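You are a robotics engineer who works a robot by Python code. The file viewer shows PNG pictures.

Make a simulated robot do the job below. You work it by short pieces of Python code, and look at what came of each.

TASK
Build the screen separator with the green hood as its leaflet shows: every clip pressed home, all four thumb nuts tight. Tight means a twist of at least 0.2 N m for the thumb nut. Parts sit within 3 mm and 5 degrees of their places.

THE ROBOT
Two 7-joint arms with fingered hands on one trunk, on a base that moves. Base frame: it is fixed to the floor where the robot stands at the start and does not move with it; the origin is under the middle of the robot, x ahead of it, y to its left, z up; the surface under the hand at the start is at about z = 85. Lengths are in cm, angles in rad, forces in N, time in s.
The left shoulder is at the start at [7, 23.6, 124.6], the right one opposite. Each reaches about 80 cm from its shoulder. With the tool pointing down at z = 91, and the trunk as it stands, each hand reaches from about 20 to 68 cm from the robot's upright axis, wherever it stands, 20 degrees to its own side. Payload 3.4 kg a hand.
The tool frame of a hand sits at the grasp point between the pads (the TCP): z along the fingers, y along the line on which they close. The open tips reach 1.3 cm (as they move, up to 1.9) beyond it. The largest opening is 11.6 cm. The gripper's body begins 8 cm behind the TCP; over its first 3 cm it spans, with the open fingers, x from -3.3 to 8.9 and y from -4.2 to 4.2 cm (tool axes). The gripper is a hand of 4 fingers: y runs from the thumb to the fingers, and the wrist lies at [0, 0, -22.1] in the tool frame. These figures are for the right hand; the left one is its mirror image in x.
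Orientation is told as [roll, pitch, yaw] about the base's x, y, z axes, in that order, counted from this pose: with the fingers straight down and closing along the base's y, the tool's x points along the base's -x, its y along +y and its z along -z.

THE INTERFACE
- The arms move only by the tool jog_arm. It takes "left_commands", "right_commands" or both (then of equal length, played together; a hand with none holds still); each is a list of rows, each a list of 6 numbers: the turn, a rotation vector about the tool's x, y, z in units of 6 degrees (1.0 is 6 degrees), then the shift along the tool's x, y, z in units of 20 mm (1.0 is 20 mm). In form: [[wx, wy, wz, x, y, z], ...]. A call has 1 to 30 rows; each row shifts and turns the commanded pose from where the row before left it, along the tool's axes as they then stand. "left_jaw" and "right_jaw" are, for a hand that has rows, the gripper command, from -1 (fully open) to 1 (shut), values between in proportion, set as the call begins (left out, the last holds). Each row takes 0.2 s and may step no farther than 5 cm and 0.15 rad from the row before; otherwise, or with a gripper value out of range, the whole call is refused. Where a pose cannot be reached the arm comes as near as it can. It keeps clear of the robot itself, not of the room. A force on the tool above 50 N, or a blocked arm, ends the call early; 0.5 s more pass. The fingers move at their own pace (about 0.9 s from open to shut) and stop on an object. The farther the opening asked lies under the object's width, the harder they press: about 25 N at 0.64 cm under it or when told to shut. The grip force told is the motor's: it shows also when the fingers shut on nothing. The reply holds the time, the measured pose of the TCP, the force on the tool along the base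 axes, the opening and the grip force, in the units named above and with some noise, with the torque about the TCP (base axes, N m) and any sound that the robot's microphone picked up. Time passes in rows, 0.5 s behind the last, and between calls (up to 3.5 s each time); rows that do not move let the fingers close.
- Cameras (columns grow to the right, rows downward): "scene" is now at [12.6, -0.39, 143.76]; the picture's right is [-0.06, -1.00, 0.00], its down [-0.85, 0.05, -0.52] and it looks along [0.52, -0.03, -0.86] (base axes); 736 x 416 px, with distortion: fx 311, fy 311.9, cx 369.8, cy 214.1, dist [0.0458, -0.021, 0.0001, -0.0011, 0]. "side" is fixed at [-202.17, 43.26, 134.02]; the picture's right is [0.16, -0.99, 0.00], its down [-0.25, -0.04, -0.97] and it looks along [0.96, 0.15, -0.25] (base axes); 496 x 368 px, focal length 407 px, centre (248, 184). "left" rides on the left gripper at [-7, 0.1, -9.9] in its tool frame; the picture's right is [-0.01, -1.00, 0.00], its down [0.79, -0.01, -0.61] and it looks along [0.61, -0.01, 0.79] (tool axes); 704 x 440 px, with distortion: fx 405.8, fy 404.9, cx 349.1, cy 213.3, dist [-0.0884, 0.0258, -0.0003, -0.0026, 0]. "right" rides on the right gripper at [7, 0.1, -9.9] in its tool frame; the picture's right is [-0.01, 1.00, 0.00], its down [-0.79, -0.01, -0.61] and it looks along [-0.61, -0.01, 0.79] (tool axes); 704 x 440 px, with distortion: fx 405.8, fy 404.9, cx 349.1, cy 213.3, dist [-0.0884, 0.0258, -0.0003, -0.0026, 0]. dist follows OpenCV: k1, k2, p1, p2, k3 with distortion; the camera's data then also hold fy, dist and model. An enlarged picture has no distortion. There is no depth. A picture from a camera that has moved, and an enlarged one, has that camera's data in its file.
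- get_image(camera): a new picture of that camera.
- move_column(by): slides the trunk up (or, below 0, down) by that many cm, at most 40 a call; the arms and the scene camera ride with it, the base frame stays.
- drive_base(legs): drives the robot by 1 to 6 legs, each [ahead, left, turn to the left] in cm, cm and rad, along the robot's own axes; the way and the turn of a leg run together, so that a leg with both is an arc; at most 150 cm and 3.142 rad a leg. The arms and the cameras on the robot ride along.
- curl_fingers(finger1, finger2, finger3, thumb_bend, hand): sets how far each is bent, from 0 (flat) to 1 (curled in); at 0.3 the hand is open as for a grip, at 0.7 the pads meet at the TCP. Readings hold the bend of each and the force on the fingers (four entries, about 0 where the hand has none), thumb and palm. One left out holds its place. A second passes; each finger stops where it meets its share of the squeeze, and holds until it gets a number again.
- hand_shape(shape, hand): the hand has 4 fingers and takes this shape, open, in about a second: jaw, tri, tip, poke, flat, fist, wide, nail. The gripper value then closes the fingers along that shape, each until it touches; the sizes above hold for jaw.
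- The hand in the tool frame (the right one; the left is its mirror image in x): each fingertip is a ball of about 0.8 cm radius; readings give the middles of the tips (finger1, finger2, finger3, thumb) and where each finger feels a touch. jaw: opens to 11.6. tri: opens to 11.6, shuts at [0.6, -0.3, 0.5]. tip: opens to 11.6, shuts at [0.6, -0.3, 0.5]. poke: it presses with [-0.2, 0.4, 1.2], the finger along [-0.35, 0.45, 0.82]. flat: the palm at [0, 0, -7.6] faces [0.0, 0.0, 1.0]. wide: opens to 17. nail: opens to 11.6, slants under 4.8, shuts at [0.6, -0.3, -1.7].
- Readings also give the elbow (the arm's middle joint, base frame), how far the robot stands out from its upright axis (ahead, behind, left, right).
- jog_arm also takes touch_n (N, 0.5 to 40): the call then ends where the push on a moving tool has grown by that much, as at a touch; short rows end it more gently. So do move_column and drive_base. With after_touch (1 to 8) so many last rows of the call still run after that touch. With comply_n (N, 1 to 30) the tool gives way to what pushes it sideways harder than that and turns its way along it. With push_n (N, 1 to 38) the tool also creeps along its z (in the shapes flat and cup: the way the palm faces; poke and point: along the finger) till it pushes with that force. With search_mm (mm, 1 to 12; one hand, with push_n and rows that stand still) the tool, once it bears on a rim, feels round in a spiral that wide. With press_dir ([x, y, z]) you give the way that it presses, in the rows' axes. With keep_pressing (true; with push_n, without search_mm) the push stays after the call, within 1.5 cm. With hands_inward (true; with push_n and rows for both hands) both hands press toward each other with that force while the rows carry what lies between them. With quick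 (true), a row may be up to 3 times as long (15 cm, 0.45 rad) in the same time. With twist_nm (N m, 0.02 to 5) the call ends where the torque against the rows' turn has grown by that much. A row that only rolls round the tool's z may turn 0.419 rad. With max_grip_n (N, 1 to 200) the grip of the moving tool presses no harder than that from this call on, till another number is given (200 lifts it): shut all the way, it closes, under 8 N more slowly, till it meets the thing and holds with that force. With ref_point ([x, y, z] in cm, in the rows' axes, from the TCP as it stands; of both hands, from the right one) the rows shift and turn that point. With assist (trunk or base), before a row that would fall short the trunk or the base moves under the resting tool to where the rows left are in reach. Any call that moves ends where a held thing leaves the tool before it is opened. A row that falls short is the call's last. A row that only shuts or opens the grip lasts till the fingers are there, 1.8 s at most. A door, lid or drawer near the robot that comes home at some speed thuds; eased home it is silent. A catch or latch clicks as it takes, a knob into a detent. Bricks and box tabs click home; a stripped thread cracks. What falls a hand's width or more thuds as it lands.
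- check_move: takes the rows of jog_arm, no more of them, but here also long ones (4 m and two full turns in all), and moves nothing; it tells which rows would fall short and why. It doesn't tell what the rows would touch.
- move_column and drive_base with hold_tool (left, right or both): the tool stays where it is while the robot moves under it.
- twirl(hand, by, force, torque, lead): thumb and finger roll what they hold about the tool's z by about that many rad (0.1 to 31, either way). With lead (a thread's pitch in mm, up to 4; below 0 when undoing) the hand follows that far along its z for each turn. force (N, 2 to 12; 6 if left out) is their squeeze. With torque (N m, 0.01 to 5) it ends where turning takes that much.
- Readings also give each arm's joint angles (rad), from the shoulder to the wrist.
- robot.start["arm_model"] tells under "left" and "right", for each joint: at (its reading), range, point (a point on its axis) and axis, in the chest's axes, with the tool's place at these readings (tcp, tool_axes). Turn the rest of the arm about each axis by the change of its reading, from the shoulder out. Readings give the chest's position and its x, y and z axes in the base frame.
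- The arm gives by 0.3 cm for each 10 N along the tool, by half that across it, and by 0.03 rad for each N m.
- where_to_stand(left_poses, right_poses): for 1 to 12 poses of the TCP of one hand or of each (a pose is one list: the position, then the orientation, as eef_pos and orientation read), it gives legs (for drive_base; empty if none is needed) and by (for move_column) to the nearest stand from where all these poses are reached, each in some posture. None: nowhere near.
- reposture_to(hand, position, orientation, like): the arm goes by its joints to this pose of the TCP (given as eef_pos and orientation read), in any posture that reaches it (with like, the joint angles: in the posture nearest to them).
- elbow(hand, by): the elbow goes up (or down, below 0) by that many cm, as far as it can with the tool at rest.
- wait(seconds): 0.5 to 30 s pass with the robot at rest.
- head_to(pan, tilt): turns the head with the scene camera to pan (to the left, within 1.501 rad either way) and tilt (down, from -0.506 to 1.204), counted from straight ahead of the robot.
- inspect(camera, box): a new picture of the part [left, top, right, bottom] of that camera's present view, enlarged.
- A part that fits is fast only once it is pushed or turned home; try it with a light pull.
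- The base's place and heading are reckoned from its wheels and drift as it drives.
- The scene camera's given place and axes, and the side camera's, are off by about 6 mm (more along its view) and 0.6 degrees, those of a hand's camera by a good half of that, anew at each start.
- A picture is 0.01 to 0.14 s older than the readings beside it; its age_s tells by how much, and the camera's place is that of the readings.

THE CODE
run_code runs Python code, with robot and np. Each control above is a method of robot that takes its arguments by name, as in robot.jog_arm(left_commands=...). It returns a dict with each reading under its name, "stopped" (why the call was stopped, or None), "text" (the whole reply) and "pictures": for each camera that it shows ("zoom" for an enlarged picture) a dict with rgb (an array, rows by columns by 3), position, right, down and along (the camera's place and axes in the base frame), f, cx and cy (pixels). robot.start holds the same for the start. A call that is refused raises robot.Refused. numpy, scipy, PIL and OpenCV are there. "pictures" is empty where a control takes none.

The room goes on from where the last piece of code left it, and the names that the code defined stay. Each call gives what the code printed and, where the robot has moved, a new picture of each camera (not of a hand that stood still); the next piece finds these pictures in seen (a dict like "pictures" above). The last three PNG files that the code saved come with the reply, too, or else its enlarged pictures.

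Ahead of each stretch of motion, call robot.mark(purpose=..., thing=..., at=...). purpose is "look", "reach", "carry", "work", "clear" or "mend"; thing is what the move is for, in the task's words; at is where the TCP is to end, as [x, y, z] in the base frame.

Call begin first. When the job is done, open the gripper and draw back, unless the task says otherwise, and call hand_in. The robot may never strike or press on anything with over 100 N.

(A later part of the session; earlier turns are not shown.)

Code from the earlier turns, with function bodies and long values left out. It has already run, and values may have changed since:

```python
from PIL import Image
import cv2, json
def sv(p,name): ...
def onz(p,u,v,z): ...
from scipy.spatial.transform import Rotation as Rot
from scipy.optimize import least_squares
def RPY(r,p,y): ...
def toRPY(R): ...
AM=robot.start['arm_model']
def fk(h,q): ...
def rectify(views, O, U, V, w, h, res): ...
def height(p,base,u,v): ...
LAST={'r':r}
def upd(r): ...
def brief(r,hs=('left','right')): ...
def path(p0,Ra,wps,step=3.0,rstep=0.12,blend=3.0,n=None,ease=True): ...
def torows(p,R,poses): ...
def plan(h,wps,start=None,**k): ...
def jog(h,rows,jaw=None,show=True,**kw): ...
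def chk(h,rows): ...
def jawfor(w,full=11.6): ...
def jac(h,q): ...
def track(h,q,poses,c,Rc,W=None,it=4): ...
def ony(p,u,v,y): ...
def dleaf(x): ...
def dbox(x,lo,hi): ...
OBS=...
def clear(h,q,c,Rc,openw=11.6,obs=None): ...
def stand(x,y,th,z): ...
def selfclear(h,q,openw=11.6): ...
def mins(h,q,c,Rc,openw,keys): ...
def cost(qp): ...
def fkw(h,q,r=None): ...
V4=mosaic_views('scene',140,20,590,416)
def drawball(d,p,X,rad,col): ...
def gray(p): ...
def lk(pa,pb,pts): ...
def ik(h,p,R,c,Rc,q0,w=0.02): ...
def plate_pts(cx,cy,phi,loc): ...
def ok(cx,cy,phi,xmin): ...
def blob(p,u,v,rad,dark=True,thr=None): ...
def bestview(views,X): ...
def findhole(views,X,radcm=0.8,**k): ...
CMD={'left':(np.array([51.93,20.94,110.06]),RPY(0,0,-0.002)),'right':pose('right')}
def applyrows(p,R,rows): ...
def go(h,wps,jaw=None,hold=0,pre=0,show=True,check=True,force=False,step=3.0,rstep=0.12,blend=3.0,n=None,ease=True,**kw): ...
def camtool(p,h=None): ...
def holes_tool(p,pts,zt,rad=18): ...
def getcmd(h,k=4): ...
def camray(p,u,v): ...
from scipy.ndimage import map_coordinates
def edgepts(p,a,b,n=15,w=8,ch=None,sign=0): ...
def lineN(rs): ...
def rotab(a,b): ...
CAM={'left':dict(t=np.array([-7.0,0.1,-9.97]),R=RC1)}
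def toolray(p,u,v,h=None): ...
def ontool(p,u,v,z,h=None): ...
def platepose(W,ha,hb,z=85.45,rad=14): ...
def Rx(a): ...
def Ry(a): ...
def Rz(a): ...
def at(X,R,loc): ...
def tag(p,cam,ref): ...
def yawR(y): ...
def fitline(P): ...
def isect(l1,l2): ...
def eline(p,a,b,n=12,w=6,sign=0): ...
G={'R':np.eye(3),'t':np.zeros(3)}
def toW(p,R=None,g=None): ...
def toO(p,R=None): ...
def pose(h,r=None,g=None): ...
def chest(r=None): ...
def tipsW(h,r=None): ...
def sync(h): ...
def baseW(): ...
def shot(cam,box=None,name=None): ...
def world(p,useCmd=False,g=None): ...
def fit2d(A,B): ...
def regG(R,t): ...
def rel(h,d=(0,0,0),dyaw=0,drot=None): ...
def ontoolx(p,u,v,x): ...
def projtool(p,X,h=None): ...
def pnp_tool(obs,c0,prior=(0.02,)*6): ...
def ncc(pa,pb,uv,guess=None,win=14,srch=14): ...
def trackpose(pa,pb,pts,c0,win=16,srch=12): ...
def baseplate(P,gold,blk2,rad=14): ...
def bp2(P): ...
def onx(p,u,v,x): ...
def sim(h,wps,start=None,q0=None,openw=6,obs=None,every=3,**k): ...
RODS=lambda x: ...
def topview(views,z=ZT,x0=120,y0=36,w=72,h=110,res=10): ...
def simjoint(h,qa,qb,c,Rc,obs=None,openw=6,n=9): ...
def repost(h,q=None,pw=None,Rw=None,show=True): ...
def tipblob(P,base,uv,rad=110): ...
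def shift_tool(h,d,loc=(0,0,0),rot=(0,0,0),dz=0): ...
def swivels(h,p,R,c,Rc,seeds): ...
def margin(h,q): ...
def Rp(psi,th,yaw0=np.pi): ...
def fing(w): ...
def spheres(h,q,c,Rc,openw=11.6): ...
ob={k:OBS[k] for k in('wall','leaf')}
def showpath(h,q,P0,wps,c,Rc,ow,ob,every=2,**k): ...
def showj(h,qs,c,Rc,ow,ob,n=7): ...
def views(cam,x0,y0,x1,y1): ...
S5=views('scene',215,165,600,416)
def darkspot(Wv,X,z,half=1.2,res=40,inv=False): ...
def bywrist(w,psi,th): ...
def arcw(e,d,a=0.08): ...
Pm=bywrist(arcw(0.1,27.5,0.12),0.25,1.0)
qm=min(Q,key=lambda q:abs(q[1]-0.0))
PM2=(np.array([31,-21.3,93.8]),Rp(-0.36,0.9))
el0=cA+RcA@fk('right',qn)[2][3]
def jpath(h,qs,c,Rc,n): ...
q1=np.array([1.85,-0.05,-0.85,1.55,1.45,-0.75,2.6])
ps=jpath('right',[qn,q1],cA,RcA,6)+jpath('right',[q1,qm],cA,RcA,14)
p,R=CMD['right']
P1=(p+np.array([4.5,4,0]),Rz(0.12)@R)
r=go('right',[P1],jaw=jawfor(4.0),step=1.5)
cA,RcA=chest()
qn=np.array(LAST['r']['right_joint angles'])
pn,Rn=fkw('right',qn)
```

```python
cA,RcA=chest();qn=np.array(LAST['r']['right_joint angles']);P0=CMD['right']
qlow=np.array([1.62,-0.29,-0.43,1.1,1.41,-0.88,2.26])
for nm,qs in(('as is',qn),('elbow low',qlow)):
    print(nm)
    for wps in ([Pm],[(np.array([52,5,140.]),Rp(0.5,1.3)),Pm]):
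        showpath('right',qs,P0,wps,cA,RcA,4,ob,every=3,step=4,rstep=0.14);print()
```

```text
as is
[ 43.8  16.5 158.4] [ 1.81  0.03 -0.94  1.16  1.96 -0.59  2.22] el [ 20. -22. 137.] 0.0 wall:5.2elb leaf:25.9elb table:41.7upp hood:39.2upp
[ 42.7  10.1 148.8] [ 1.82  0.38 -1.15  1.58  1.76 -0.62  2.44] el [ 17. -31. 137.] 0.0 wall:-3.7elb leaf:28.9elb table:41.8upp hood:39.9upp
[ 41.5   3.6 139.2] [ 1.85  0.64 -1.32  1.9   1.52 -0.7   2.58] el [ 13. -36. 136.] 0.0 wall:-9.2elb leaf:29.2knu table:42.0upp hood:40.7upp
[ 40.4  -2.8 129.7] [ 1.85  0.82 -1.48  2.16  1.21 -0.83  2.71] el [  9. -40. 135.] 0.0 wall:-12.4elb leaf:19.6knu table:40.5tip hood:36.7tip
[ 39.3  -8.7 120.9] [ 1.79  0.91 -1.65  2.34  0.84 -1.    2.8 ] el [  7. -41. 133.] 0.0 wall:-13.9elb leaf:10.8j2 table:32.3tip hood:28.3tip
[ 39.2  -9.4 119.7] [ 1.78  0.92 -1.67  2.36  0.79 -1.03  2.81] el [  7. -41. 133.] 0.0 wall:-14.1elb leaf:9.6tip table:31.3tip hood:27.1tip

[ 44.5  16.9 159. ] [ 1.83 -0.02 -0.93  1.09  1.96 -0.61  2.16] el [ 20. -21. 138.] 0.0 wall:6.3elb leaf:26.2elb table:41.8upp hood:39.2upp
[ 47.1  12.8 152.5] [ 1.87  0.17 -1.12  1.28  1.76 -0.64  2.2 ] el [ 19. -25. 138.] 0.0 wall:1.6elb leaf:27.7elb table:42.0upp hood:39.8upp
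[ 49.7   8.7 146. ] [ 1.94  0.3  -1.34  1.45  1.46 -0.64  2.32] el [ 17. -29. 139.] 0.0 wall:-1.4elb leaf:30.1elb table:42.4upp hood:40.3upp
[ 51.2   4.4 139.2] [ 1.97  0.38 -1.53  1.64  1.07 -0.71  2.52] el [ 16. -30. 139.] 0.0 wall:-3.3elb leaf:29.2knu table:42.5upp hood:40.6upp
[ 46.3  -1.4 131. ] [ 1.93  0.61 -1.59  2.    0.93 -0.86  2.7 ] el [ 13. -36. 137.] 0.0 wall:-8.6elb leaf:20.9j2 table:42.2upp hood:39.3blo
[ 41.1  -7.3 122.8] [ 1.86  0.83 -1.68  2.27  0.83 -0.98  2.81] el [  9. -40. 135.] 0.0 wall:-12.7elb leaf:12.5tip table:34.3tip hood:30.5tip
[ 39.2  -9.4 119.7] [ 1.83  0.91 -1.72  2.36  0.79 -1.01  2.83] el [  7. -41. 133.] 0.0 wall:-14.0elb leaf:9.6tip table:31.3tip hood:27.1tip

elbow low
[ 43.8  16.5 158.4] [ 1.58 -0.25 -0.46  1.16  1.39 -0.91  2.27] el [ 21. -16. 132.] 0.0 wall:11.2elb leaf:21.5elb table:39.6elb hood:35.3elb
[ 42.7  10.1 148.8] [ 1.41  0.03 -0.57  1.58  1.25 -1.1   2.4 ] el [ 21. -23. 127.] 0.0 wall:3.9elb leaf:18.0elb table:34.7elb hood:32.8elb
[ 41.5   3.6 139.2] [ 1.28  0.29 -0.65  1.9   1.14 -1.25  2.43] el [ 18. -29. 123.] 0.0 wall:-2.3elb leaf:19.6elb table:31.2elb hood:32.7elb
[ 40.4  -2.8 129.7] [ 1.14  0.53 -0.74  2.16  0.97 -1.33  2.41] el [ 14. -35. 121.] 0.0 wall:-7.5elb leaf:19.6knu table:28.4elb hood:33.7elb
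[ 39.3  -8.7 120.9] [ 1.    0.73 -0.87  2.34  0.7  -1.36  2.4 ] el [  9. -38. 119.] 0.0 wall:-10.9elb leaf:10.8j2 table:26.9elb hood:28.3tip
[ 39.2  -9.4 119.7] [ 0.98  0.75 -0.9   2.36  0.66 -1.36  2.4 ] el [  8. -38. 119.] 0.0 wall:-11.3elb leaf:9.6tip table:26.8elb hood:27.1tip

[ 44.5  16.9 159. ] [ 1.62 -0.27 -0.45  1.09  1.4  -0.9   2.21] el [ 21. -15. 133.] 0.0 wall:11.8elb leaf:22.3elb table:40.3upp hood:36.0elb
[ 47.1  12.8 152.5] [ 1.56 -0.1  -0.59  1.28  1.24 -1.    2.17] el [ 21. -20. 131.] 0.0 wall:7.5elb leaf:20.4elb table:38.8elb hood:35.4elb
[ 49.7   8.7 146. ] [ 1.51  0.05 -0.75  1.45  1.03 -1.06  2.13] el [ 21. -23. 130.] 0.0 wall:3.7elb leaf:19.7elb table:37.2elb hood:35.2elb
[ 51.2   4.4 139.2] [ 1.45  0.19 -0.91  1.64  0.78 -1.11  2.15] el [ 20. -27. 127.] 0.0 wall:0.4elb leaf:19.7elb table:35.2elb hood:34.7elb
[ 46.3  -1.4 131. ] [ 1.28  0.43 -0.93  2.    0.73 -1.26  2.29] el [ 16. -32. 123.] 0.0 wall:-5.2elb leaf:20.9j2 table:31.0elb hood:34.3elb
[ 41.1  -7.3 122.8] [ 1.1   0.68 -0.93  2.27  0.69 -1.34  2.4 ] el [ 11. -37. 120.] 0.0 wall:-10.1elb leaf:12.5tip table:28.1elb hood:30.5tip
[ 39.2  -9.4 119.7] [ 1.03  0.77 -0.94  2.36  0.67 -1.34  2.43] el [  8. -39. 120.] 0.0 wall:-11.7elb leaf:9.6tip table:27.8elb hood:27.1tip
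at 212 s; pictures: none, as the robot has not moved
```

```python
import time
def rod(a,t):
    K=np.array([[0,-a[2],a[1]],[a[2],0,-a[0]],[-a[1],a[0],0]]);return np.eye(3)+np.sin(t)*K+(1-np.cos(t))*K@K
AX={h:[np.array(a)/np.linalg.norm(a) for a in AM[h]['axis']] for h in AM};PT={h:[np.array(a,float) for a in AM[h]['point']] for h in AM}
KK={h:[np.array([[0,-a[2],a[1]],[a[2],0,-a[0]],[-a[1],a[0],0]]) for a in AX[h]] for h in AM};K2={h:[k@k for k in KK[h]] for h in AM}
RT={h:np.array(AM[h]['tool_axes']).T for h in AM};TC={h:np.array(AM[h]['tcp']) for h in AM};AT={h:np.array(AM[h]['at']) for h in AM};RG={h:np.array(AM[h]['range']) for h in AM}
I3=np.eye(3)
def fj(h,q):
    R=I3;t=np.zeros(3);P=np.empty((7,3));A=np.empty((7,3));d=q-AT[h];s=np.sin(d);c=1-np.cos(d)
    for i in range(7):
        p=PT[h][i];P[i]=R@p+t;A[i]=R@AX[h][i];R=R@(I3+s[i]*KK[h][i]+c[i]*K2[h][i]);t=P[i]-R@p
    pe=R@TC[h]+t
    return pe,R@RT[h],np.vstack([np.cross(A,pe-P).T/100,A.T]),P
def ftrack(h,q,poses,c,Rc,it=2):
    q=np.array(q,float);out=[]
    for p,R in poses:
        pl=Rc.T@(p-c);Rl=Rc.T@R
        for k in range(it):
            a,Rt,J,P=fj(h,q);D=Rl@Rt.T;e=np.r_[(pl-a)/100,0.5*np.array([D[2,1]-D[1,2],D[0,2]-D[2,0],D[1,0]-D[0,1]])]
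            q=q+J.T@np.linalg.solve(J@J.T+1e-5*np.eye(6),e)
        out.append((q.copy(),c+Rc@P[3],c+Rc@P[5],np.linalg.norm(pl-a)))
    return out
def lin(P0,wps,m):
    out=[];a=P0
    for b in wps:
        rv=Rot.from_matrix(a[1].T@b[1]).as_rotvec();ts=np.linspace(0,1,m+1)[1:];Rs=Rot.from_rotvec(ts[:,None]*rv).as_matrix()
        out+=[(a[0]+(b[0]-a[0])*t,a[1]@Q) for t,Q in zip(ts,Rs)];a=b
    return out
Pn=(np.array([32.8,-11.9,105.1]),Rp(0.15,0.58))
base_w=[(P0[0]+(Pn[0]-P0[0])*t+np.array([8,0,0]),P0[1]@Rot.from_rotvec(Rot.from_matrix(P0[1].T@Pn[1]).as_rotvec()*t).as_matrix()) for t in(0.35,0.72)]
def mk(x): return [(b[0]+10*x[6*i:6*i+3],Rot.from_rotvec(0.5*x[6*i+3:6*i+6]).as_matrix()@b[1]) for i,b in enumerate(base_w)]+[Pn]
def cost(x,qs):
    w=mk(x);ps=lin(P0,w,7);o=ftrack('right',qs,ps,cA,RcA);c=0
    for (p,R),(q,el,wr,e) in zip(ps,o):
        c+=max(0,-23-el[1])**2*0.2+max(0,0.17-np.minimum(q-RG['right'][:,0],RG['right'][:,1]-q).min())**2*100+max(0,0.45-abs(q[5]))**2*100+max(0,e-1)**2
        c+=max(0,8-dleaf(p))**2*0.3+max(0,20-np.linalg.norm(p-[55.7,22,120]))**2*.1+max(0,q[3]-2.4)**2*200
    L=sum(np.linalg.norm(a[0]-b[0])+15*Rot.from_matrix(a[1].T@b[1]).magnitude() for a,b in zip([P0]+w[:-1],w))
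    return c+0.15*L
def cem(f,n,it=14,pop=50,s=0.8,seed=0,mu=None):
    rs=np.random.RandomState(seed);mu=np.zeros(n) if mu is None else mu;sg=np.ones(n)*s;best=(1e18,None)
    for k in range(it):
        X=mu+sg*rs.randn(pop,n);C=np.array([f(x) for x in X]);i=np.argsort(C)[:pop//6]
        if C[i[0]]<best[0]: best=(C[i[0]],X[i[0]])
        mu=X[i].mean(0);sg=0.6*X[i].std(0)+0.4*sg
    return best
t0=time.time()
for nm,qs in(('as is',qn),('low',qlow)):
    b=cem(lambda x:cost(x,qs),12,it=18,pop=60);print(nm,b[0],time.time()-t0,[w[0] for w in mk(b[1])])
    showpath('right',qs,P0,mk(b[1]),cA,RcA,4,ob,every=3,step=4,rstep=0.14);globals()['BEST_'+nm[0]]=b
```

```text
as is 36.22320403153796 33.86616230010986 [array([ 52.  ,  -4.78, 133.35]), array([ 36.36,  13.66, 110.62]), array([ 32.8, -11.9, 105.1])]
[ 44.5  16.3 158.6] [ 1.74 -0.01 -0.89  1.13  2.   -0.57  2.15] el [ 20. -21. 136.] 0.0 wall:5.9elb leaf:24.3elb table:41.3upp hood:38.6upp
[ 47.2   8.9 149.7] [ 1.32  0.12 -0.74  1.36  2.13 -0.56  1.96] el [ 20. -25. 124.] 0.0 wall:2.2elb leaf:17.3elb table:32.0elb hood:31.1elb
[ 49.8   1.5 140.8] [ 0.99  0.11 -0.54  1.33  2.31 -0.73  1.71] el [ 17. -25. 116.] 0.0 wall:2.6elb leaf:10.4for table:23.7elb hood:23.7elb
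[ 51.3  -3.9 132.5] [ 0.82  0.07 -0.4   1.17  2.44 -0.96  1.51] el [ 15. -23. 112.] 0.0 wall:3.7elb leaf:2.6for table:20.0elb hood:20.0elb
[ 47.5   0.5 126.8] [ 0.66  0.09 -0.45  1.34  2.28 -0.95  1.16] el [ 12. -23. 109.] 0.0 wall:4.2elb leaf:-0.0wri table:16.7elb hood:17.5elb
[ 43.6   5.1 121.2] [ 0.5   0.11 -0.52  1.53  2.09 -0.88  0.84] el [  8. -23. 106.] 0.0 wall:4.6elb leaf:1.7wri table:14.2elb hood:16.0elb
[ 39.8   9.6 115.6] [ 0.33  0.13 -0.62  1.7   1.86 -0.74  0.53] el [  4. -22. 104.] 0.0 wall:5.2elb leaf:5.9wri table:13.2elb hood:13.9for
[ 36.3  12.5 110.5] [ 0.2   0.2  -0.76  1.86  1.54 -0.52  0.42] el [  0. -23. 103.] 0.0 wall:4.5elb leaf:10.9wri table:14.1elb hood:11.7for
[ 35.2   5.5 108.8] [ 0.06  0.32 -0.65  2.19  0.72 -0.72  1.31] el [ -4. -25. 103.] 0.0 wall:2.1elb leaf:14.4knu table:16.6elb hood:14.6blo
[ 34.2  -1.9 107.3] [ 0.03  0.28 -0.53  2.37  0.41 -1.21  1.64] el [ -4. -24. 102.] 0.0 wall:2.9elb leaf:9.4knu table:16.8elb hood:14.0tip
[ 33.2  -9.2 105.7] [ 0.16  0.25 -0.49  2.39  0.28 -1.68  1.82] el [ -1. -24. 103.] 0.0 wall:2.7elb leaf:5.7tip table:14.9elb hood:12.5tip
[ 32.8 -11.9 105.1] [ 0.22  0.25 -0.48  2.35  0.25 -1.83  1.86] el [  1. -25. 103.] 0.0 wall:2.5elb leaf:3.7tip table:14.4elb hood:12.0tip
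low 15.484951547766496 65.34476947784424 [array([ 46.53,   4.25, 124.48]), array([ 44.81,   2.16, 115.26]), array([ 32.8, -11.9, 105.1])]
[ 44.2  16.9 158.2] [ 1.55 -0.27 -0.44  1.15  1.41 -0.87  2.21] el [ 21. -15. 131.] 0.0 wall:11.8upp leaf:20.8elb table:38.6elb hood:34.2elb
[ 45.   12.8 147.2] [ 1.15 -0.13 -0.49  1.49  1.42 -0.84  2.04] el [ 20. -19. 120.] 0.0 wall:8.6elb leaf:15.2elb table:28.0elb hood:24.8elb
[ 45.7   8.7 136.3] [ 0.82 -0.04 -0.47  1.61  1.56 -0.84  1.67] el [ 16. -20. 112.] 0.0 wall:6.8elb leaf:12.7for table:20.0elb hood:18.3elb
[ 46.4   4.7 125.6] [ 0.58  0.   -0.39  1.56  1.74 -0.92  1.22] el [ 11. -20. 108.] 0.0 wall:6.7elb leaf:5.0wri table:15.3elb hood:15.0elb
[ 45.8   3.4 120.6] [ 0.41  0.14 -0.5   1.83  1.32 -0.66  1.39] el [  6. -23. 105.] 0.0 wall:4.2elb leaf:6.9wri table:13.6elb hood:16.3elb
[ 45.    2.4 116.3] [ 0.18  0.06 -0.54  2.02  0.5  -0.62  1.7 ] el [  1. -19. 103.] 0.0 wall:7.9elb leaf:12.5wri table:13.4elb hood:14.7for
[ 41.1  -2.2 112.1] [ 0.08  0.05 -0.49  2.24  0.23 -1.05  1.77] el [ -2. -19. 102.] 0.0 wall:8.5elb leaf:9.3knu table:14.6elb hood:16.4for
[ 36.2  -7.9 108. ] [ 0.13  0.13 -0.45  2.35  0.2  -1.56  1.8 ] el [ -1. -21. 102.] 0.0 wall:6.0elb leaf:6.0j2 table:14.3elb hood:15.4tip
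[ 32.8 -11.9 105.1] [ 0.19  0.18 -0.45  2.35  0.19 -1.85  1.79] el [  0. -23. 103.] 0.0 wall:4.3elb leaf:3.7tip table:14.1elb hood:12.0tip
at 212 s; pictures: none, as the robot has not moved
```

```python
Pn=(np.array([32.5,-11.5,104.1]),Rp(0.15,0.62))
def cost(x,qs):
    w=mk(x);ps=lin(P0,w,7);o=ftrack('right',qs,ps,cA,RcA);c=0
    for (p,R),(q,el,wr,e) in zip(ps,o):
        c+=max(0,-19.5-el[1])**2*0.2+max(0,0.12-np.minimum(q-RG['right'][:,0],RG['right'][:,1]-q).min())**2*100+max(0,0.55-abs(q[5]))**2*100+max(0,e-1)**2
        c+=max(0,8-dleaf(p))**2*0.3+max(0,13-dleaf(wr))**2*0.3+max(0,20-np.linalg.norm(p-[55.7,22,120]))**2*.1+max(0,q[3]-2.4)**2*200
    L=sum(np.linalg.norm(a[0]-b[0])+15*Rot.from_matrix(a[1].T@b[1]).magnitude() for a,b in zip([P0]+w[:-1],w))
    return c+0.15*L
b=cem(lambda x:cost(x,qlow),12,it=22,pop=60,s=0.4,mu=BEST_l[1]);print(b[0],[w[0] for w in mk(b[1])])
WU=mk(b[1])
showpath('right',qlow,P0,WU+[bywrist(arcw(-0.6,27.0,0.1),-0.2,0.58),PM2],cA,RcA,4,ob,every=2,step=4,rstep=0.14)
```

```text
15.986472283075637 [array([ 45.71,   8.6 , 132.46]), array([ 41.93,   4.22, 117.61]), array([ 32.5, -11.5, 104.1])]
[ 44.2  17.  158.2] [ 1.53 -0.28 -0.44  1.15  1.42 -0.86  2.2 ] el [ 21. -15. 131.] 0.0 wall:11.8upp leaf:20.7elb table:38.3elb hood:33.8elb
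[ 44.6  14.6 150.9] [ 1.22 -0.21 -0.47  1.4   1.44 -0.8   2.02] el [ 21. -17. 122.] 0.0 wall:10.5elb leaf:15.9elb table:30.1elb hood:26.2elb
[ 45.   12.2 143.6] [ 0.95 -0.18 -0.46  1.51  1.57 -0.79  1.69] el [ 18. -17. 116.] 0.0 wall:10.1elb leaf:15.3for table:23.4elb hood:19.9elb
[ 45.5   9.8 136.3] [ 0.74 -0.18 -0.4   1.5   1.75 -0.86  1.3 ] el [ 15. -16. 111.] 0.0 wall:10.8elb leaf:11.8for table:18.7elb hood:15.3elb
[ 45.2   8.  130.5] [ 0.56 -0.12 -0.4   1.61  1.71 -0.83  1.17] el [ 11. -17. 107.] 0.0 wall:10.2elb leaf:9.3wri table:15.2elb hood:13.0elb
[ 44.1   6.8 126.3] [ 0.4   0.01 -0.51  1.86  1.34 -0.6   1.43] el [  7. -19. 105.] 0.0 wall:7.7elb leaf:10.7wri table:13.2elb hood:13.7elb
[ 43.1   5.5 122.1] [ 0.2  -0.   -0.54  2.04  0.76 -0.56  1.71] el [  2. -18. 103.] 0.0 wall:9.3elb leaf:14.0wri table:13.2elb hood:14.1elb
[ 41.9   4.1 118. ] [-0.04 -0.14 -0.56  2.14  0.31 -0.6   1.75] el [ -4. -13. 102.] 0.0 wall:12.4upp leaf:16.2knu table:16.0elb hood:14.6for
[ 39.8   0.7 114.6] [-0.1  -0.11 -0.51  2.27  0.18 -0.88  1.76] el [ -5. -13. 102.] 0.0 wall:12.3upp leaf:13.1knu table:17.0elb hood:16.2for
[ 37.5  -3.1 111.3] [-0.07 -0.05 -0.46  2.37  0.15 -1.21  1.75] el [ -5. -15. 102.] 0.0 wall:11.8upp leaf:9.8knu table:16.5elb hood:17.2for
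[ 35.3  -6.9 108.1] [-0.01  0.01 -0.43  2.4   0.12 -1.49  1.72] el [ -4. -17. 102.] 0.0 wall:10.1elb leaf:7.2j2 table:15.7elb hood:14.8tip
[ 33.  -10.7 104.7] [ 0.04  0.07 -0.42  2.39  0.07 -1.72  1.68] el [ -3. -19. 102.] 0.0 wall:8.1elb leaf:4.2tip table:15.2elb hood:11.5tip
[ 30.2 -14.6  99.5] [-0.13  0.14 -0.39  2.4  -0.05 -1.64  1.78] el [ -8. -20. 102.] 0.0 wall:7.3elb leaf:4.8tip table:11.4tip hood:7.4tip
[ 28.7 -18.3  95. ] [-0.32  0.17 -0.34  2.36 -0.19 -1.4   1.93] el [-13. -20. 102.] 0.0 wall:7.4elb leaf:5.3tip table:6.9tip hood:6.8j2
[ 30.6 -20.8  94. ] [-0.4   0.17 -0.33  2.28 -0.38 -1.08  2.09] el [-15. -19. 103.] 0.0 wall:7.7knu leaf:5.1j2 table:5.6tip hood:7.3knu
[ 31.  -21.3  93.8] [-0.42  0.17 -0.32  2.26 -0.43 -1.02  2.13] el [-15. -19. 103.] 0.0 wall:7.4knu leaf:5.2j2 table:5.4tip hood:7.5knu
at 212 s; pictures: none, as the robot has not moved
```

```python
robot.mark(purpose='reach',thing='filter jar',at=[50.8,-28.7,89.5])
r=upd(robot.elbow(hand='right',by=-4.6));brief(r,('right',))
assert not r['stopped']
qn=np.array(r['right_joint angles']);ps=path(*CMD['right'],WU[:2],step=4,rstep=0.13);o=ftrack('right',qn,ps,*chest());print('min elbow y',min(x[1][1] for x in o),o[-1][0])
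assert min(x[1][1] for x in o)>-22.5
r=go('right',WU[:2],step=4,rstep=0.13)
```

```text
t 213.2 stopped: None | base [-7.39, 7.34, -0.24] chest z 128.85
  right pos [44.22, 17.36, 160.26] ori [-1.758, 0.57, 2.672] F [-0.4, -0.5, 0.2] M [0.01, 0.03, 0.01] open 3.9 grip 0.1
    q [1.644, -0.257, -0.473, 1.089, 1.463, -0.848, 2.26] elbow [21.07, -15.33, 133.32] ff [0.0, 0.0, 0.1, 0.0, 0.0, 0.1]
  >> stops so far: 2
min elbow y -20.990666739149393 [-0.06 -0.15 -0.57  2.14  0.23 -0.56  1.79]
t 217.1 stopped: stopped in row 17 (right hand): the arm was blocked (arm near the robot's body); the commanded pose is now the measured one | base [-7.39, 7.34, -0.24] chest z 129.04
  right pos [42.47, 4.62, 118.86] ori [-1.736, 0.968, 1.964] F [0.2, -0.6, 0.7] M [-0.03, 0.03, 0.01] open 3.9 grip 0.0
    q [0.016, -0.091, -0.562, 2.124, 0.414, -0.569, 1.763] elbow [-2.29, -14.09, 101.82] ff [0.0, 0.1, 0.0, 0.0, 0.1, 0.0]
  >> right joints allow a turn about the tool's z of: [0.175, -6.283]
  >> stops so far: 3
  >> stopped in row 17 (right hand): the arm was blocked (arm near the robot's body); the commanded pose is now the measured one
at 217 s; pictures: scene, right, side
```

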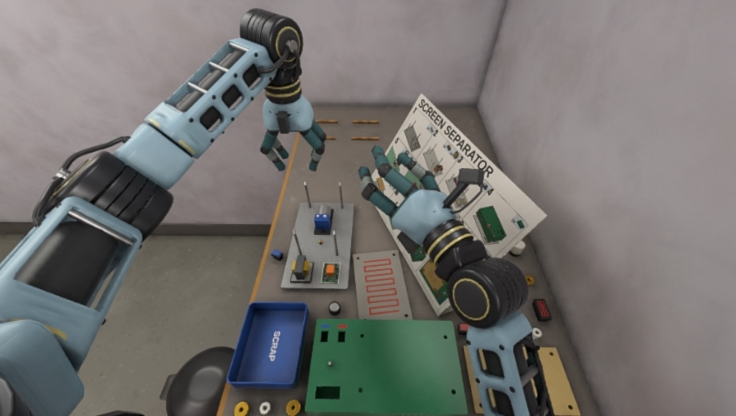

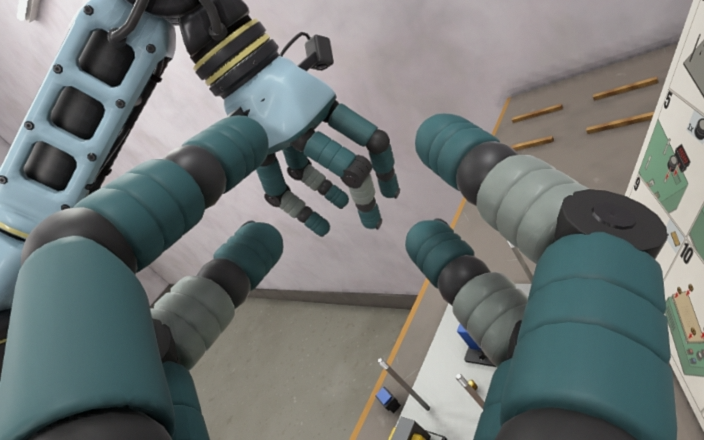

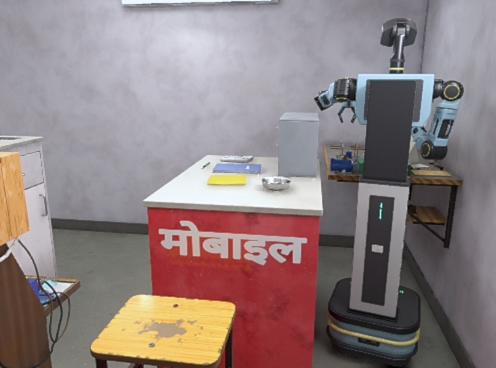

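```python
cA,RcA=chest();qn=np.array(LAST['r']['right_joint angles']);P0=CMD['right']
def showp(h,wps,ow=4,obs=None,every=1,q=None,P0=None,c=None,**k):
    cc,Rc=c or chest();q=np.array(LAST['r'][h+'_joint angles']) if q is None else q;P0=P0 or CMD[h]
    ps=path(*P0,wps,**k);o=ftrack(h,q,ps,cc,Rc,it=3)
    for i,((p,R),(q,el,wr,e)) in enumerate(zip(ps,o)):
        if i%every==0 or i==len(ps)-1: print(i,np.round(p,1),q,'el',np.round(el),'self',round(selfclear(h,q,ow if np.ndim(ow)==0 else 4),1),' '.join(f"{k}:{v[0]}{v[1][:3]}" for k,v in clear(h,q,cc,Rc,ow,obs or ob).items()))
    return o[-1][0]
W=[(np.array([38.5,-3,113.]),Rp(0.42,1.05)),Pn,bywrist(arcw(-0.6,27.0,0.1),-0.2,0.58),PM2]
showp('right',W,step=3,rstep=0.12)
print(robot.check_move(right_commands=torows(*P0,path(*P0,W,step=3,rstep=0.12)))['text'])
```

```text
0 [ 42.    4.3 118.6] [ 0.03 -0.07 -0.55  2.14  0.4  -0.63  1.76] el [ -2. -15. 102.] self 2.6 wall:11.9upp leaf:16.4knu table:14.9elb hood:14.5for
1 [ 41.5   3.2 117.8] [ 0.04 -0.04 -0.54  2.19  0.36 -0.75  1.75] el [ -2. -16. 102.] self 2.5 wall:11.3elb leaf:15.4knu table:14.7elb hood:15.2for
2 [ 41.    2.1 116.9] [ 0.07 -0.   -0.53  2.23  0.34 -0.87  1.75] el [ -1. -17. 102.] self 2.6 wall:10.2elb leaf:14.3knu table:14.4elb hood:15.7elb
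3 [ 40.4   0.9 116.1] [ 0.09  0.03 -0.52  2.27  0.31 -0.99  1.74] el [ -1. -18. 102.] self 2.9 wall:9.1elb leaf:13.3knu table:14.2elb hood:15.8elb
4 [ 39.9  -0.2 115.2] [ 0.13  0.07 -0.52  2.29  0.29 -1.11  1.72] el [ -0. -19. 102.] self 3.3 wall:8.0elb leaf:12.4knu table:13.9elb hood:16.0elb
5 [ 39.3  -1.3 114.3] [ 0.16  0.1  -0.53  2.31  0.27 -1.21  1.7 ] el [  1. -20. 102.] self 3.9 wall:6.9elb leaf:11.6knu table:13.7elb hood:16.2elb
6 [ 38.7  -2.4 113.4] [ 0.2   0.13 -0.54  2.33  0.25 -1.32  1.69] el [  1. -21. 103.] self 4.4 wall:5.9elb leaf:10.7knu table:13.6elb hood:16.5elb
7 [ 37.8  -3.9 112. ] [ 0.2   0.15 -0.54  2.35  0.23 -1.42  1.69] el [  1. -22. 103.] self 4.6 wall:5.3elb leaf:9.6knu table:13.7elb hood:16.9elb
8 [ 36.6  -5.7 110.2] [ 0.19  0.17 -0.53  2.37  0.21 -1.51  1.72] el [  1. -22. 103.] self 4.4 wall:4.9elb leaf:8.3knu table:13.9elb hood:17.2tip
9 [ 35.3  -7.5 108.3] [ 0.16  0.18 -0.51  2.39  0.19 -1.6   1.75] el [ -0. -23. 103.] self 4.4 wall:4.6elb leaf:6.8j2 table:14.2elb hood:15.1tip
10 [ 34.   -9.3 106.4] [ 0.14  0.2  -0.49  2.39  0.17 -1.68  1.78] el [ -1. -23. 103.] self 4.4 wall:4.2elb leaf:5.4tip table:14.6elb hood:13.1tip
11 [ 32.8 -11.1 104.4] [ 0.1   0.22 -0.48  2.39  0.15 -1.72  1.81] el [ -2. -23. 102.] self 4.4 wall:3.9elb leaf:3.9tip table:15.2elb hood:11.1tip
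12 [ 31.6 -12.8 102.2] [ 0.03  0.25 -0.46  2.4   0.11 -1.71  1.85] el [ -4. -24. 102.] self 4.3 wall:3.6elb leaf:3.4tip table:14.1tip hood:9.3tip
13 [ 30.4 -14.3  99.9] [-0.06  0.28 -0.45  2.4   0.05 -1.65  1.91] el [ -6. -24. 102.] self 3.8 wall:3.4elb leaf:4.7tip table:11.9tip hood:7.7tip
14 [ 29.3 -15.8  97.7] [-0.15  0.3  -0.43  2.4  -0.01 -1.58  1.97] el [ -9. -24. 102.] self 3.3 wall:3.3elb leaf:4.6tip table:9.6tip hood:6.7tip
15 [ 28.7 -17.3  95.8] [-0.22  0.31 -0.41  2.38 -0.08 -1.5   2.03] el [-11. -24. 103.] self 3.3 wall:3.3elb leaf:5.0tip table:7.8tip hood:6.6j2
16 [ 29.  -18.6  94.8] [-0.28  0.33 -0.4   2.36 -0.16 -1.38  2.1 ] el [-12. -24. 103.] self 3.6 wall:3.3elb leaf:5.3tip table:6.6tip hood:6.9j2
17 [ 29.9 -19.9  94.3] [-0.33  0.33 -0.4   2.32 -0.28 -1.23  2.18] el [-14. -24. 103.] self 3.8 wall:3.5elb leaf:5.1j2 table:6.0tip hood:7.0knu
18 [ 30.7 -20.9  94. ] [-0.36  0.32 -0.39  2.28 -0.37 -1.12  2.25] el [-14. -23. 104.] self 4.2 wall:3.9elb leaf:5.1j2 table:5.6tip hood:7.3knu
19 [ 31.  -21.3  93.8] [-0.37  0.31 -0.39  2.26 -0.42 -1.07  2.29] el [-14. -23. 104.] self 4.4 wall:4.1elb leaf:5.2j2 table:5.4tip hood:7.5knu
every row is in reach
right fingertips at the last pose, as now bent (base frame): [[31.4, -24.4, 95.0], [29.2, -23.6, 92.0], [31.2, -18.3, 92.0], [33.4, -19.2, 95.0]]
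at 217 s; pictures: scene, side
```

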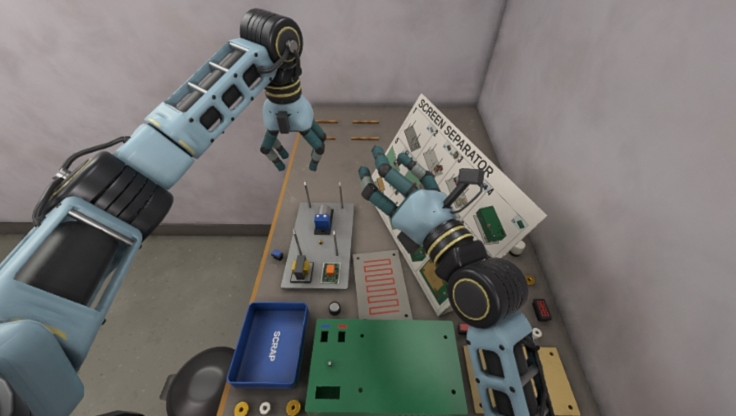

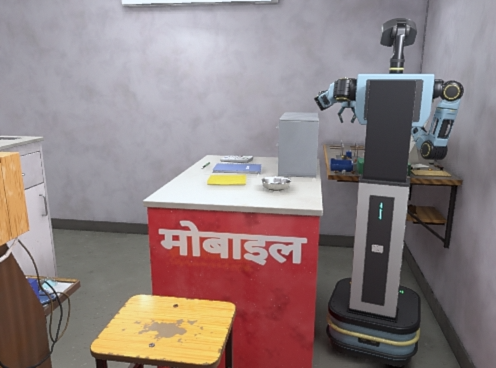

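```python
RP=[shot('right')]
W=[(np.array([38.6,-2.0,113.3]),Rp(0.5,1.14)),Pn,bywrist(arcw(-0.6,27.0,0.1),-0.2,0.58),PM2]
ps=path(*CMD['right'],W,step=3,rstep=0.12);o=ftrack('right',qn,ps,*chest(),it=3);print([round(x[0][1],2) for x in o],min(x[1][1] for x in o))
assert min(x[1][1] for x in o)>-23.8 and o[0][0][1]>-0.09
robot.mark(purpose='reach',thing='filter jar',at=[50.8,-28.7,89.5])
r=go('right',W,step=3,rstep=0.12)
RP.append(shot('right'))
```

```text
[np.float64(-0.07), np.float64(-0.02), np.float64(0.03), np.float64(0.08), np.float64(0.12), np.float64(0.16), np.float64(0.2), np.float64(0.22), np.float64(0.23), np.float64(0.24), np.float64(0.24), np.float64(0.25), np.float64(0.27), np.float64(0.29), np.float64(0.32), np.float64(0.34), np.float64(0.36), np.float64(0.37), np.float64(0.37), np.float64(0.37), np.float64(0.36)] -24.955516318542863
Traceback (most recent call last):
  File "code133", line 4, in <module>
    assert min(x[1][1] for x in o)>-23.8 and o[0][0][1]>-0.09
           ^^^^^^^^^^^^^^^^^^^^^^^^^^^^^^^^^^^^^^^^^^^^^^^^^^
AssertionError
at 217 s; pictures: none, as the robot has not moved
```

```python
cands=[]
for w1 in ([],[(np.array([38.0,-3.5,112.]),Rp(0.45,1.05))],[(np.array([37.5,-3.5,111.]),Rp(0.42,1.05))],[(np.array([38.3,-3.5,112.]),Rp(0.38,1.0))]):
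    W=w1+[Pn,bywrist(arcw(-0.6,27.0,0.1),-0.2,0.58),PM2]
    ps=path(*CMD['right'],W,step=3,rstep=0.12);o=ftrack('right',qn,ps,*chest(),it=3);print([float(round(x[0][1],2)) for x in o],round(min(x[1][1] for x in o),1),round(max(x[0][3] for x in o),2));cands.append(W)
```

```text
[-0.08, -0.06, -0.03, 0.0, 0.03, 0.06, 0.09, 0.12, 0.14, 0.17, 0.2, 0.23, 0.26, 0.28, 0.29, 0.3, 0.3, 0.3, 0.29] -23.1 2.4
[-0.07, -0.02, 0.02, 0.06, 0.11, 0.15, 0.18, 0.2, 0.22, 0.23, 0.24, 0.25, 0.28, 0.31, 0.33, 0.35, 0.36, 0.36, 0.35, 0.35] -24.6 2.4
[-0.07, -0.03, 0.01, 0.06, 0.09, 0.13, 0.17, 0.19, 0.2, 0.2, 0.21, 0.22, 0.25, 0.28, 0.3, 0.31, 0.32, 0.33, 0.32, 0.31] -23.7 2.4
[-0.08, -0.05, -0.02, 0.01, 0.04, 0.07, 0.1, 0.12, 0.14, 0.16, 0.18, 0.2, 0.23, 0.26, 0.28, 0.29, 0.31, 0.31, 0.3, 0.29] -23.2 2.4
at 217 s; pictures: none, as the robot has not moved
```

```python
robot.mark(purpose='reach',thing='filter jar',at=[50.8,-28.7,89.5])
r=go('right',cands[0],step=3,rstep=0.12)
RP.append(shot('right'))
```

```text
t 221.7 stopped: None | base [-7.39, 7.34, -0.24] chest z 128.94
  right pos [30.66, -21.46, 93.63] ori [0.004, 0.897, 2.779] F [0.1, 0.3, 0.0] M [-0.02, 0.0, -0.01] open 3.9 grip 0.0
    q [-0.391, 0.298, -0.368, 2.274, -0.414, -1.061, 2.255] elbow [-15.25, -22.01, 103.54] ff [0.0, 0.0, 0.1, 0.0, 0.0, 0.0]
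  >> right joints allow a turn about the tool's z of: [1.047, -6.283]
  >> stops so far: 3
    cmd [ 31.  -21.3  93.8] meas-cmd [-0.24 -0.26 -0.17] [-0.07  0.21  0.12]
at 222 s; pictures: scene, right, side
```

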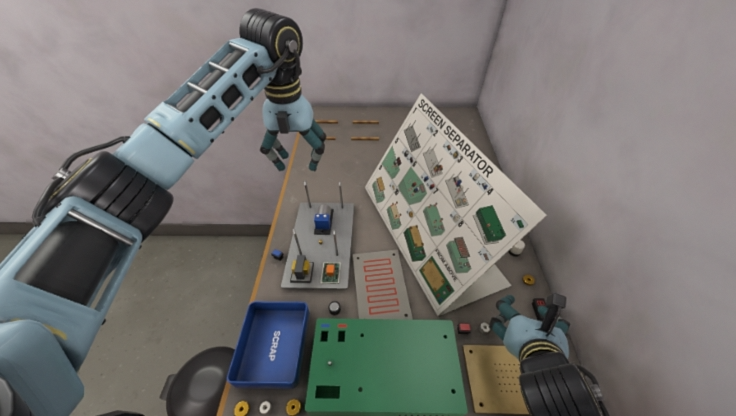

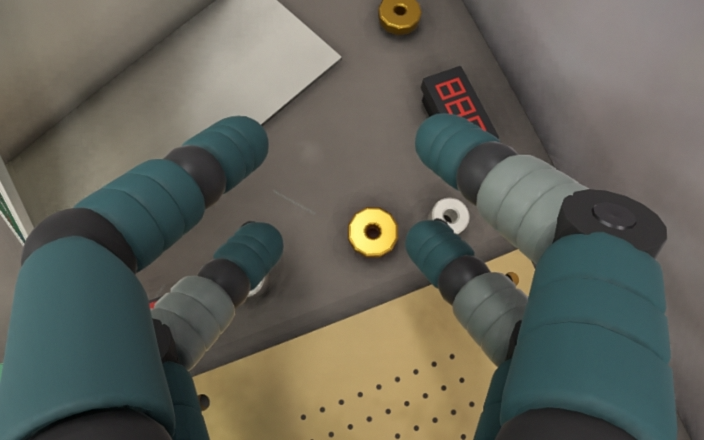

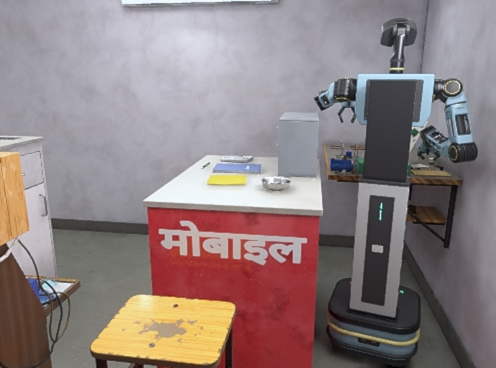

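```python
print(CAM['left'])
CAM['right']={'t':np.array([7,0.1,-9.9]),'R':np.array([[-0.01,1,0],[-0.79,-0.01,-0.61],[-0.61,-0.01,0.79]]).T}
p=RP[-1];pm,Rm=toO(*pose('right'))
Rc_=np.array([p['right'],p['down'],p['along']]).T;CAM['right']={'t':Rm.T@(np.array(p['position'])-pm),'R':Rm.T@Rc_};print(CAM['right'])
def drawtips(p,h,r=0.72,k=2):
    im=cv2.resize(np.asarray(p['rgb']).copy(),None,fx=k,fy=k,interpolation=cv2.INTER_CUBIC)
    for T in p['r'][h+'_fingertips']:
        T=np.array(T);d=T-CAM[h]['t'];d/=np.linalg.norm(d);a=np.cross(d,[0,1,0]);a/=np.linalg.norm(a);b=np.cross(d,a)
        for t in np.linspace(0,2*np.pi,40):
            u,v=projtool(p,T+r*(np.cos(t)*a+np.sin(t)*b),h)[0];cv2.circle(im,(int((u+.5)*k),int((v+.5)*k)),1,(255,0,0),-1)
    return im
Image.fromarray(drawtips(RP[-1],'right')[160:640,300:1100]).save('a.png')
pL=shot('left');Image.fromarray(drawtips(pL,'left')[160:640,300:1100]).save('b.png')
print(RP[-1]['r']['right_fingertips'])
```

```text
{'t': array([-7.17, -0.21, -9.97]), 'R': array([[-0.01,  0.8 ,  0.61],
       [-1.  , -0.01, -0.  ],
       [ 0.01, -0.61,  0.8 ]])}
{'t': array([  7.14,   0.09, -10.02]), 'R': array([[-0.01, -0.8 , -0.61],
       [ 1.  , -0.01, -0.01],
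       [ 0.  , -0.61,  0.8 ]])}
[[1.95, 2.82, 0.48], [-1.9, 2.86, 0.5], [-1.8, -2.8, 0.54], [1.92, -2.81, 0.53]]
at 222 s; pictures: a.png, b.png
```

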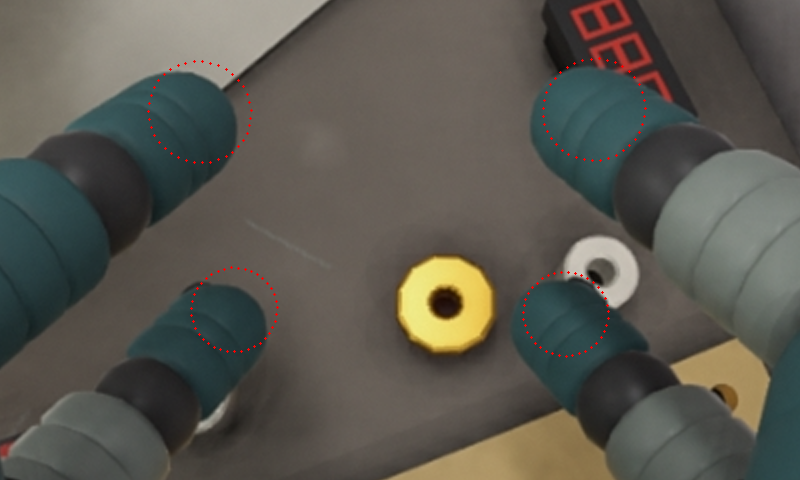

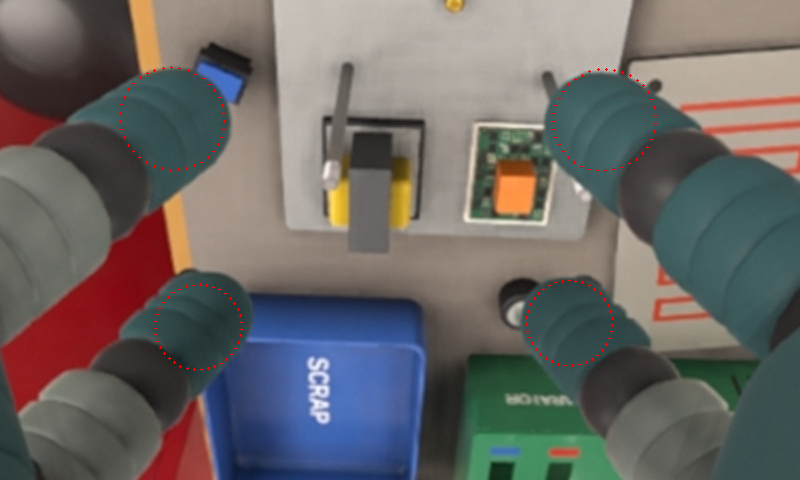

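```python
import glob,json
fs=sorted(glob.glob('pics/*_right.png'));print(fs[-10:])
def tipedges(p,h,tips,r=0.72):
    im=np.asarray(p['rgb']).astype(np.float32);im=cv2.GaussianBlur(im,(0,0),0.7)
    teal=(im[...,1]+im[...,2])/2-im[...,0];out=[]
    for i,T in enumerate(tips):
        T=np.array(T);c=projtool(p,T,h)[0];d=np.linalg.norm(T-CAM[h]['t']);rp=p['f']*r/d
        sg=1 if c[0]<p['cx'] else -1
        for a in np.radians(np.linspace(-35,55 if abs(T[1])<5 else 20,9)+(0 if abs(T[1])<5 else -25)):
            u=np.array([sg*np.cos(a),np.sin(a)]);s=np.arange(rp-12,rp+14,.25);P=c+s[:,None]*u
            v=map_coordinates(teal,[P[:,1],P[:,0]],order=1);a0,a1=np.median(v[:12]),np.median(v[-12:])
            if a0-a1<12: continue
            k=np.argmax(v<(a0+a1)/2);out.append((i,P[k]))
    return out
def fitcam(obs,h,r=0.72,fitr=False):
    c0={k:v.copy() for k,v in CAM[h].items()};E=[(p,np.array(tips[i]),uv) for p,tips in obs for i,uv in tipedges(p,h,tips)]
    D=[camray(p,*uv) for p,T,uv in E]
    def f(x):
        t=c0['t']+x[:3];R=c0['R']@Rot.from_rotvec(x[3:6]).as_matrix();o=[]
        for (p,T,uv),d in zip(E,D):
            d=R@d;d=d/np.linalg.norm(d);o.append(np.linalg.norm(np.cross(T-t,d))-r-x[6])
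        return np.r_[np.array(o)/0.04,x[:3]/0.3,x[3:6]/0.002,x[6]/(0.1 if fitr else 1e-4)]
    s=least_squares(f,np.zeros(7),loss='soft_l1');return s.x,len(E),np.std(s.fun[:-7])*0.04,c0
print('left check',fitcam([(pL,pL['r']['left_fingertips'])],'left',fitr=False)[:3])
tips116=[[1.9,6.62,0.46],[-1.93,6.66,0.5],[-1.87,-6.59,0.42],[1.95,-6.57,0.43]]
for f_ in fs[-8:]:
    im=np.array(Image.open(f_).convert('RGB'));print(f_,im.shape,im[140,100],im[140,240])
```

```text
['pics/519_right.png', 'pics/542_right.png', 'pics/570_right.png', 'pics/577_right.png', 'pics/580_right.png', 'pics/588_right.png', 'pics/590_right.png', 'pics/591_right.png', 'pics/594_right.png', 'pics/595_right.png']
left check (array([-0.35, -0.04, -0.47,  0.  , -0.  , -0.  ,  0.  ]), 23, np.float64(0.051066631098521324))
pics/570_right.png (440, 704, 3) [ 74 106 109] [166 158 159]
pics/577_right.png (440, 704, 3) [ 83 118 123] [186 178 180]
pics/580_right.png (440, 704, 3) [167 160 152] [59 95 98]
pics/588_right.png (440, 704, 3) [133 156 167] [55 84 88]
pics/590_right.png (440, 704, 3) [135 160 171] [57 87 91]
pics/591_right.png (440, 704, 3) [145 170 182] [61 93 96]
pics/594_right.png (440, 704, 3) [115 109  95] [46 70 72]
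pics/595_right.png (440, 704, 3) [124 117 102] [49 76 77]
at 222 s; pictures: none, as the robot has not moved
```

```python
def ld(f,like):
    p=dict(like);p['rgb']=np.array(Image.open(f).convert('RGB'));return p
fl=sorted(glob.glob('pics/*_left.png'));print(fl[:3])
nom=[[1.9,6.6,0.47],[-1.9,6.6,0.47],[-1.9,-6.6,0.47],[1.9,-6.6,0.47]]
tl=np.array(pL['r']['left_fingertips']);
def sym(T):
    T=np.array(T);return [[np.sign(t[0])*1.9,np.sign(t[1])*np.abs(T[:,1]).mean(),0.47] for t in T]
xl=fitcam([(pL,sym(tl)),(ld(fl[0],pL),nom)],'left');print('left',xl[:3])
xr=fitcam([(RP[0],sym(RP[0]['r']['right_fingertips'])),(RP[1],sym(RP[1]['r']['right_fingertips'])),(ld('pics/570_right.png',RP[0]),nom),(ld('pics/577_right.png',RP[0]),nom)],'right');print('right',xr[:3])
print(robot.start['pictures']['right'].keys())
for h in('left','right'):
    p=robot.start['pictures'][h];pm,Rm=np.array(robot.start[h+'_eef_pos']),RPY(*robot.start[h+'_orientation'])
    print(h,Rm.T@(np.array(p['position'])-pm),np.round(Rm.T@np.array([p['right'],p['down'],p['along']]).T,4).tolist())
print(np.round(CAM['left']['R'],4).tolist(),np.round(CAM['right']['R'],4).tolist())
```

```text
['pics/000_left.png', 'pics/001_left.png', 'pics/018_left.png']
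left (array([-0.27, -0.  , -0.32, -0.  , -0.  , -0.  ,  0.  ]), 52, np.float64(0.061901301403586996))
right (array([ 0.03,  0.19,  0.35, -0.  , -0.  ,  0.  ,  0.  ]), 136, np.float64(0.038695171059487964))
dict_keys(['position', 'right', 'down', 'along', 'f', 'cx', 'cy', 'fy', 'dist', 'model', 'age_s', 'rgb'])
left [-6.96  0.2  -9.93] [[-0.012, 0.7946, 0.607], [-1.0, -0.0082, -0.009], [-0.0022, -0.6071, 0.7947]]
right [ 6.98  0.09 -9.86] [[-0.0081, -0.7939, -0.608], [1.0, -0.0066, -0.0047], [-0.0003, -0.608, 0.794]]
[[-0.0087, 0.7961, 0.6051], [-0.9999, -0.0108, -0.0002], [0.0064, -0.6051, 0.7961]] [[-0.0077, -0.7951, -0.6065], [1.0001, -0.0054, -0.0054], [0.001, -0.6064, 0.7952]]
at 222 s; pictures: none, as the robot has not moved
```

```python
W5=[world(p,g=G) for p in S5]
off=np.array([0,0.45,0])
def spot2(X,half=0.8,zs=np.arange(85.2,87.2,0.05)):
    best=None
    for z in zs:
        try:
            a=darkspot(V4,X,z,half)[0];b=darkspot(W5,X,z,half)[0]
        except Exception: continue
        e=np.linalg.norm(a-b)
        if best is None or e<best[0]: best=(e,a,b)
    return best
for X in((31.3,-23.55),(42.3,-29.45),(26.6,-28.7),(26.6,-13.3)):
    print(spot2(X,0.85,np.arange(85.3,86.5,0.1)))
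p=RP[1];sv(p,'a.png')
im=rectify(V4,[28,-15,85.7],[0,-1,0],[-1,0,0],16,10,60);Image.fromarray(im).save('b.png')
CAM['right']['t']=np.array([7.05,0.28,-9.52]);u_,s_,vt=np.linalg.svd(CAM['right']['R']);CAM['right']['R']=u_@vt
w=world(p)
for n,uv,z in(('nut',(373,231),85.85),('nut2',(400,9),85.85),('spacer',(450,216),86.35),('hole',(512,278),85.7),('hole2',(203,403),85.7),('foot',(342,57),85.3),('dot',(452,357),85.7)): print(n,onz(w,*uv,z))
```

```text
(np.float64(0.006778560198227001), array([ 31.15, -23.44,  85.8 ]), array([ 31.16, -23.44,  85.8 ]))
(np.float64(0.007375082510318979), array([ 42.54, -29.73,  85.8 ]), array([ 42.54, -29.73,  85.8 ]))
(np.float64(0.009774844582561632), array([ 26.61, -28.78,  85.6 ]), array([ 26.62, -28.78,  85.6 ]))
(np.float64(0.005195606236277577), array([ 26.61, -13.35,  85.7 ]), array([ 26.61, -13.35,  85.7 ]))
nut [ 31.12 -23.13  85.85]
nut2 [ 42.65 -29.4   85.85]
spacer [ 30.4  -26.78  86.35]
hole [ 26.6  -28.58  85.7 ]
hole2 [ 26.44 -13.08  85.7 ]
foot [ 41.15 -25.27  85.3 ]
dot [ 24.33 -24.39  85.7 ]
at 222 s; pictures: a.png, b.png
```

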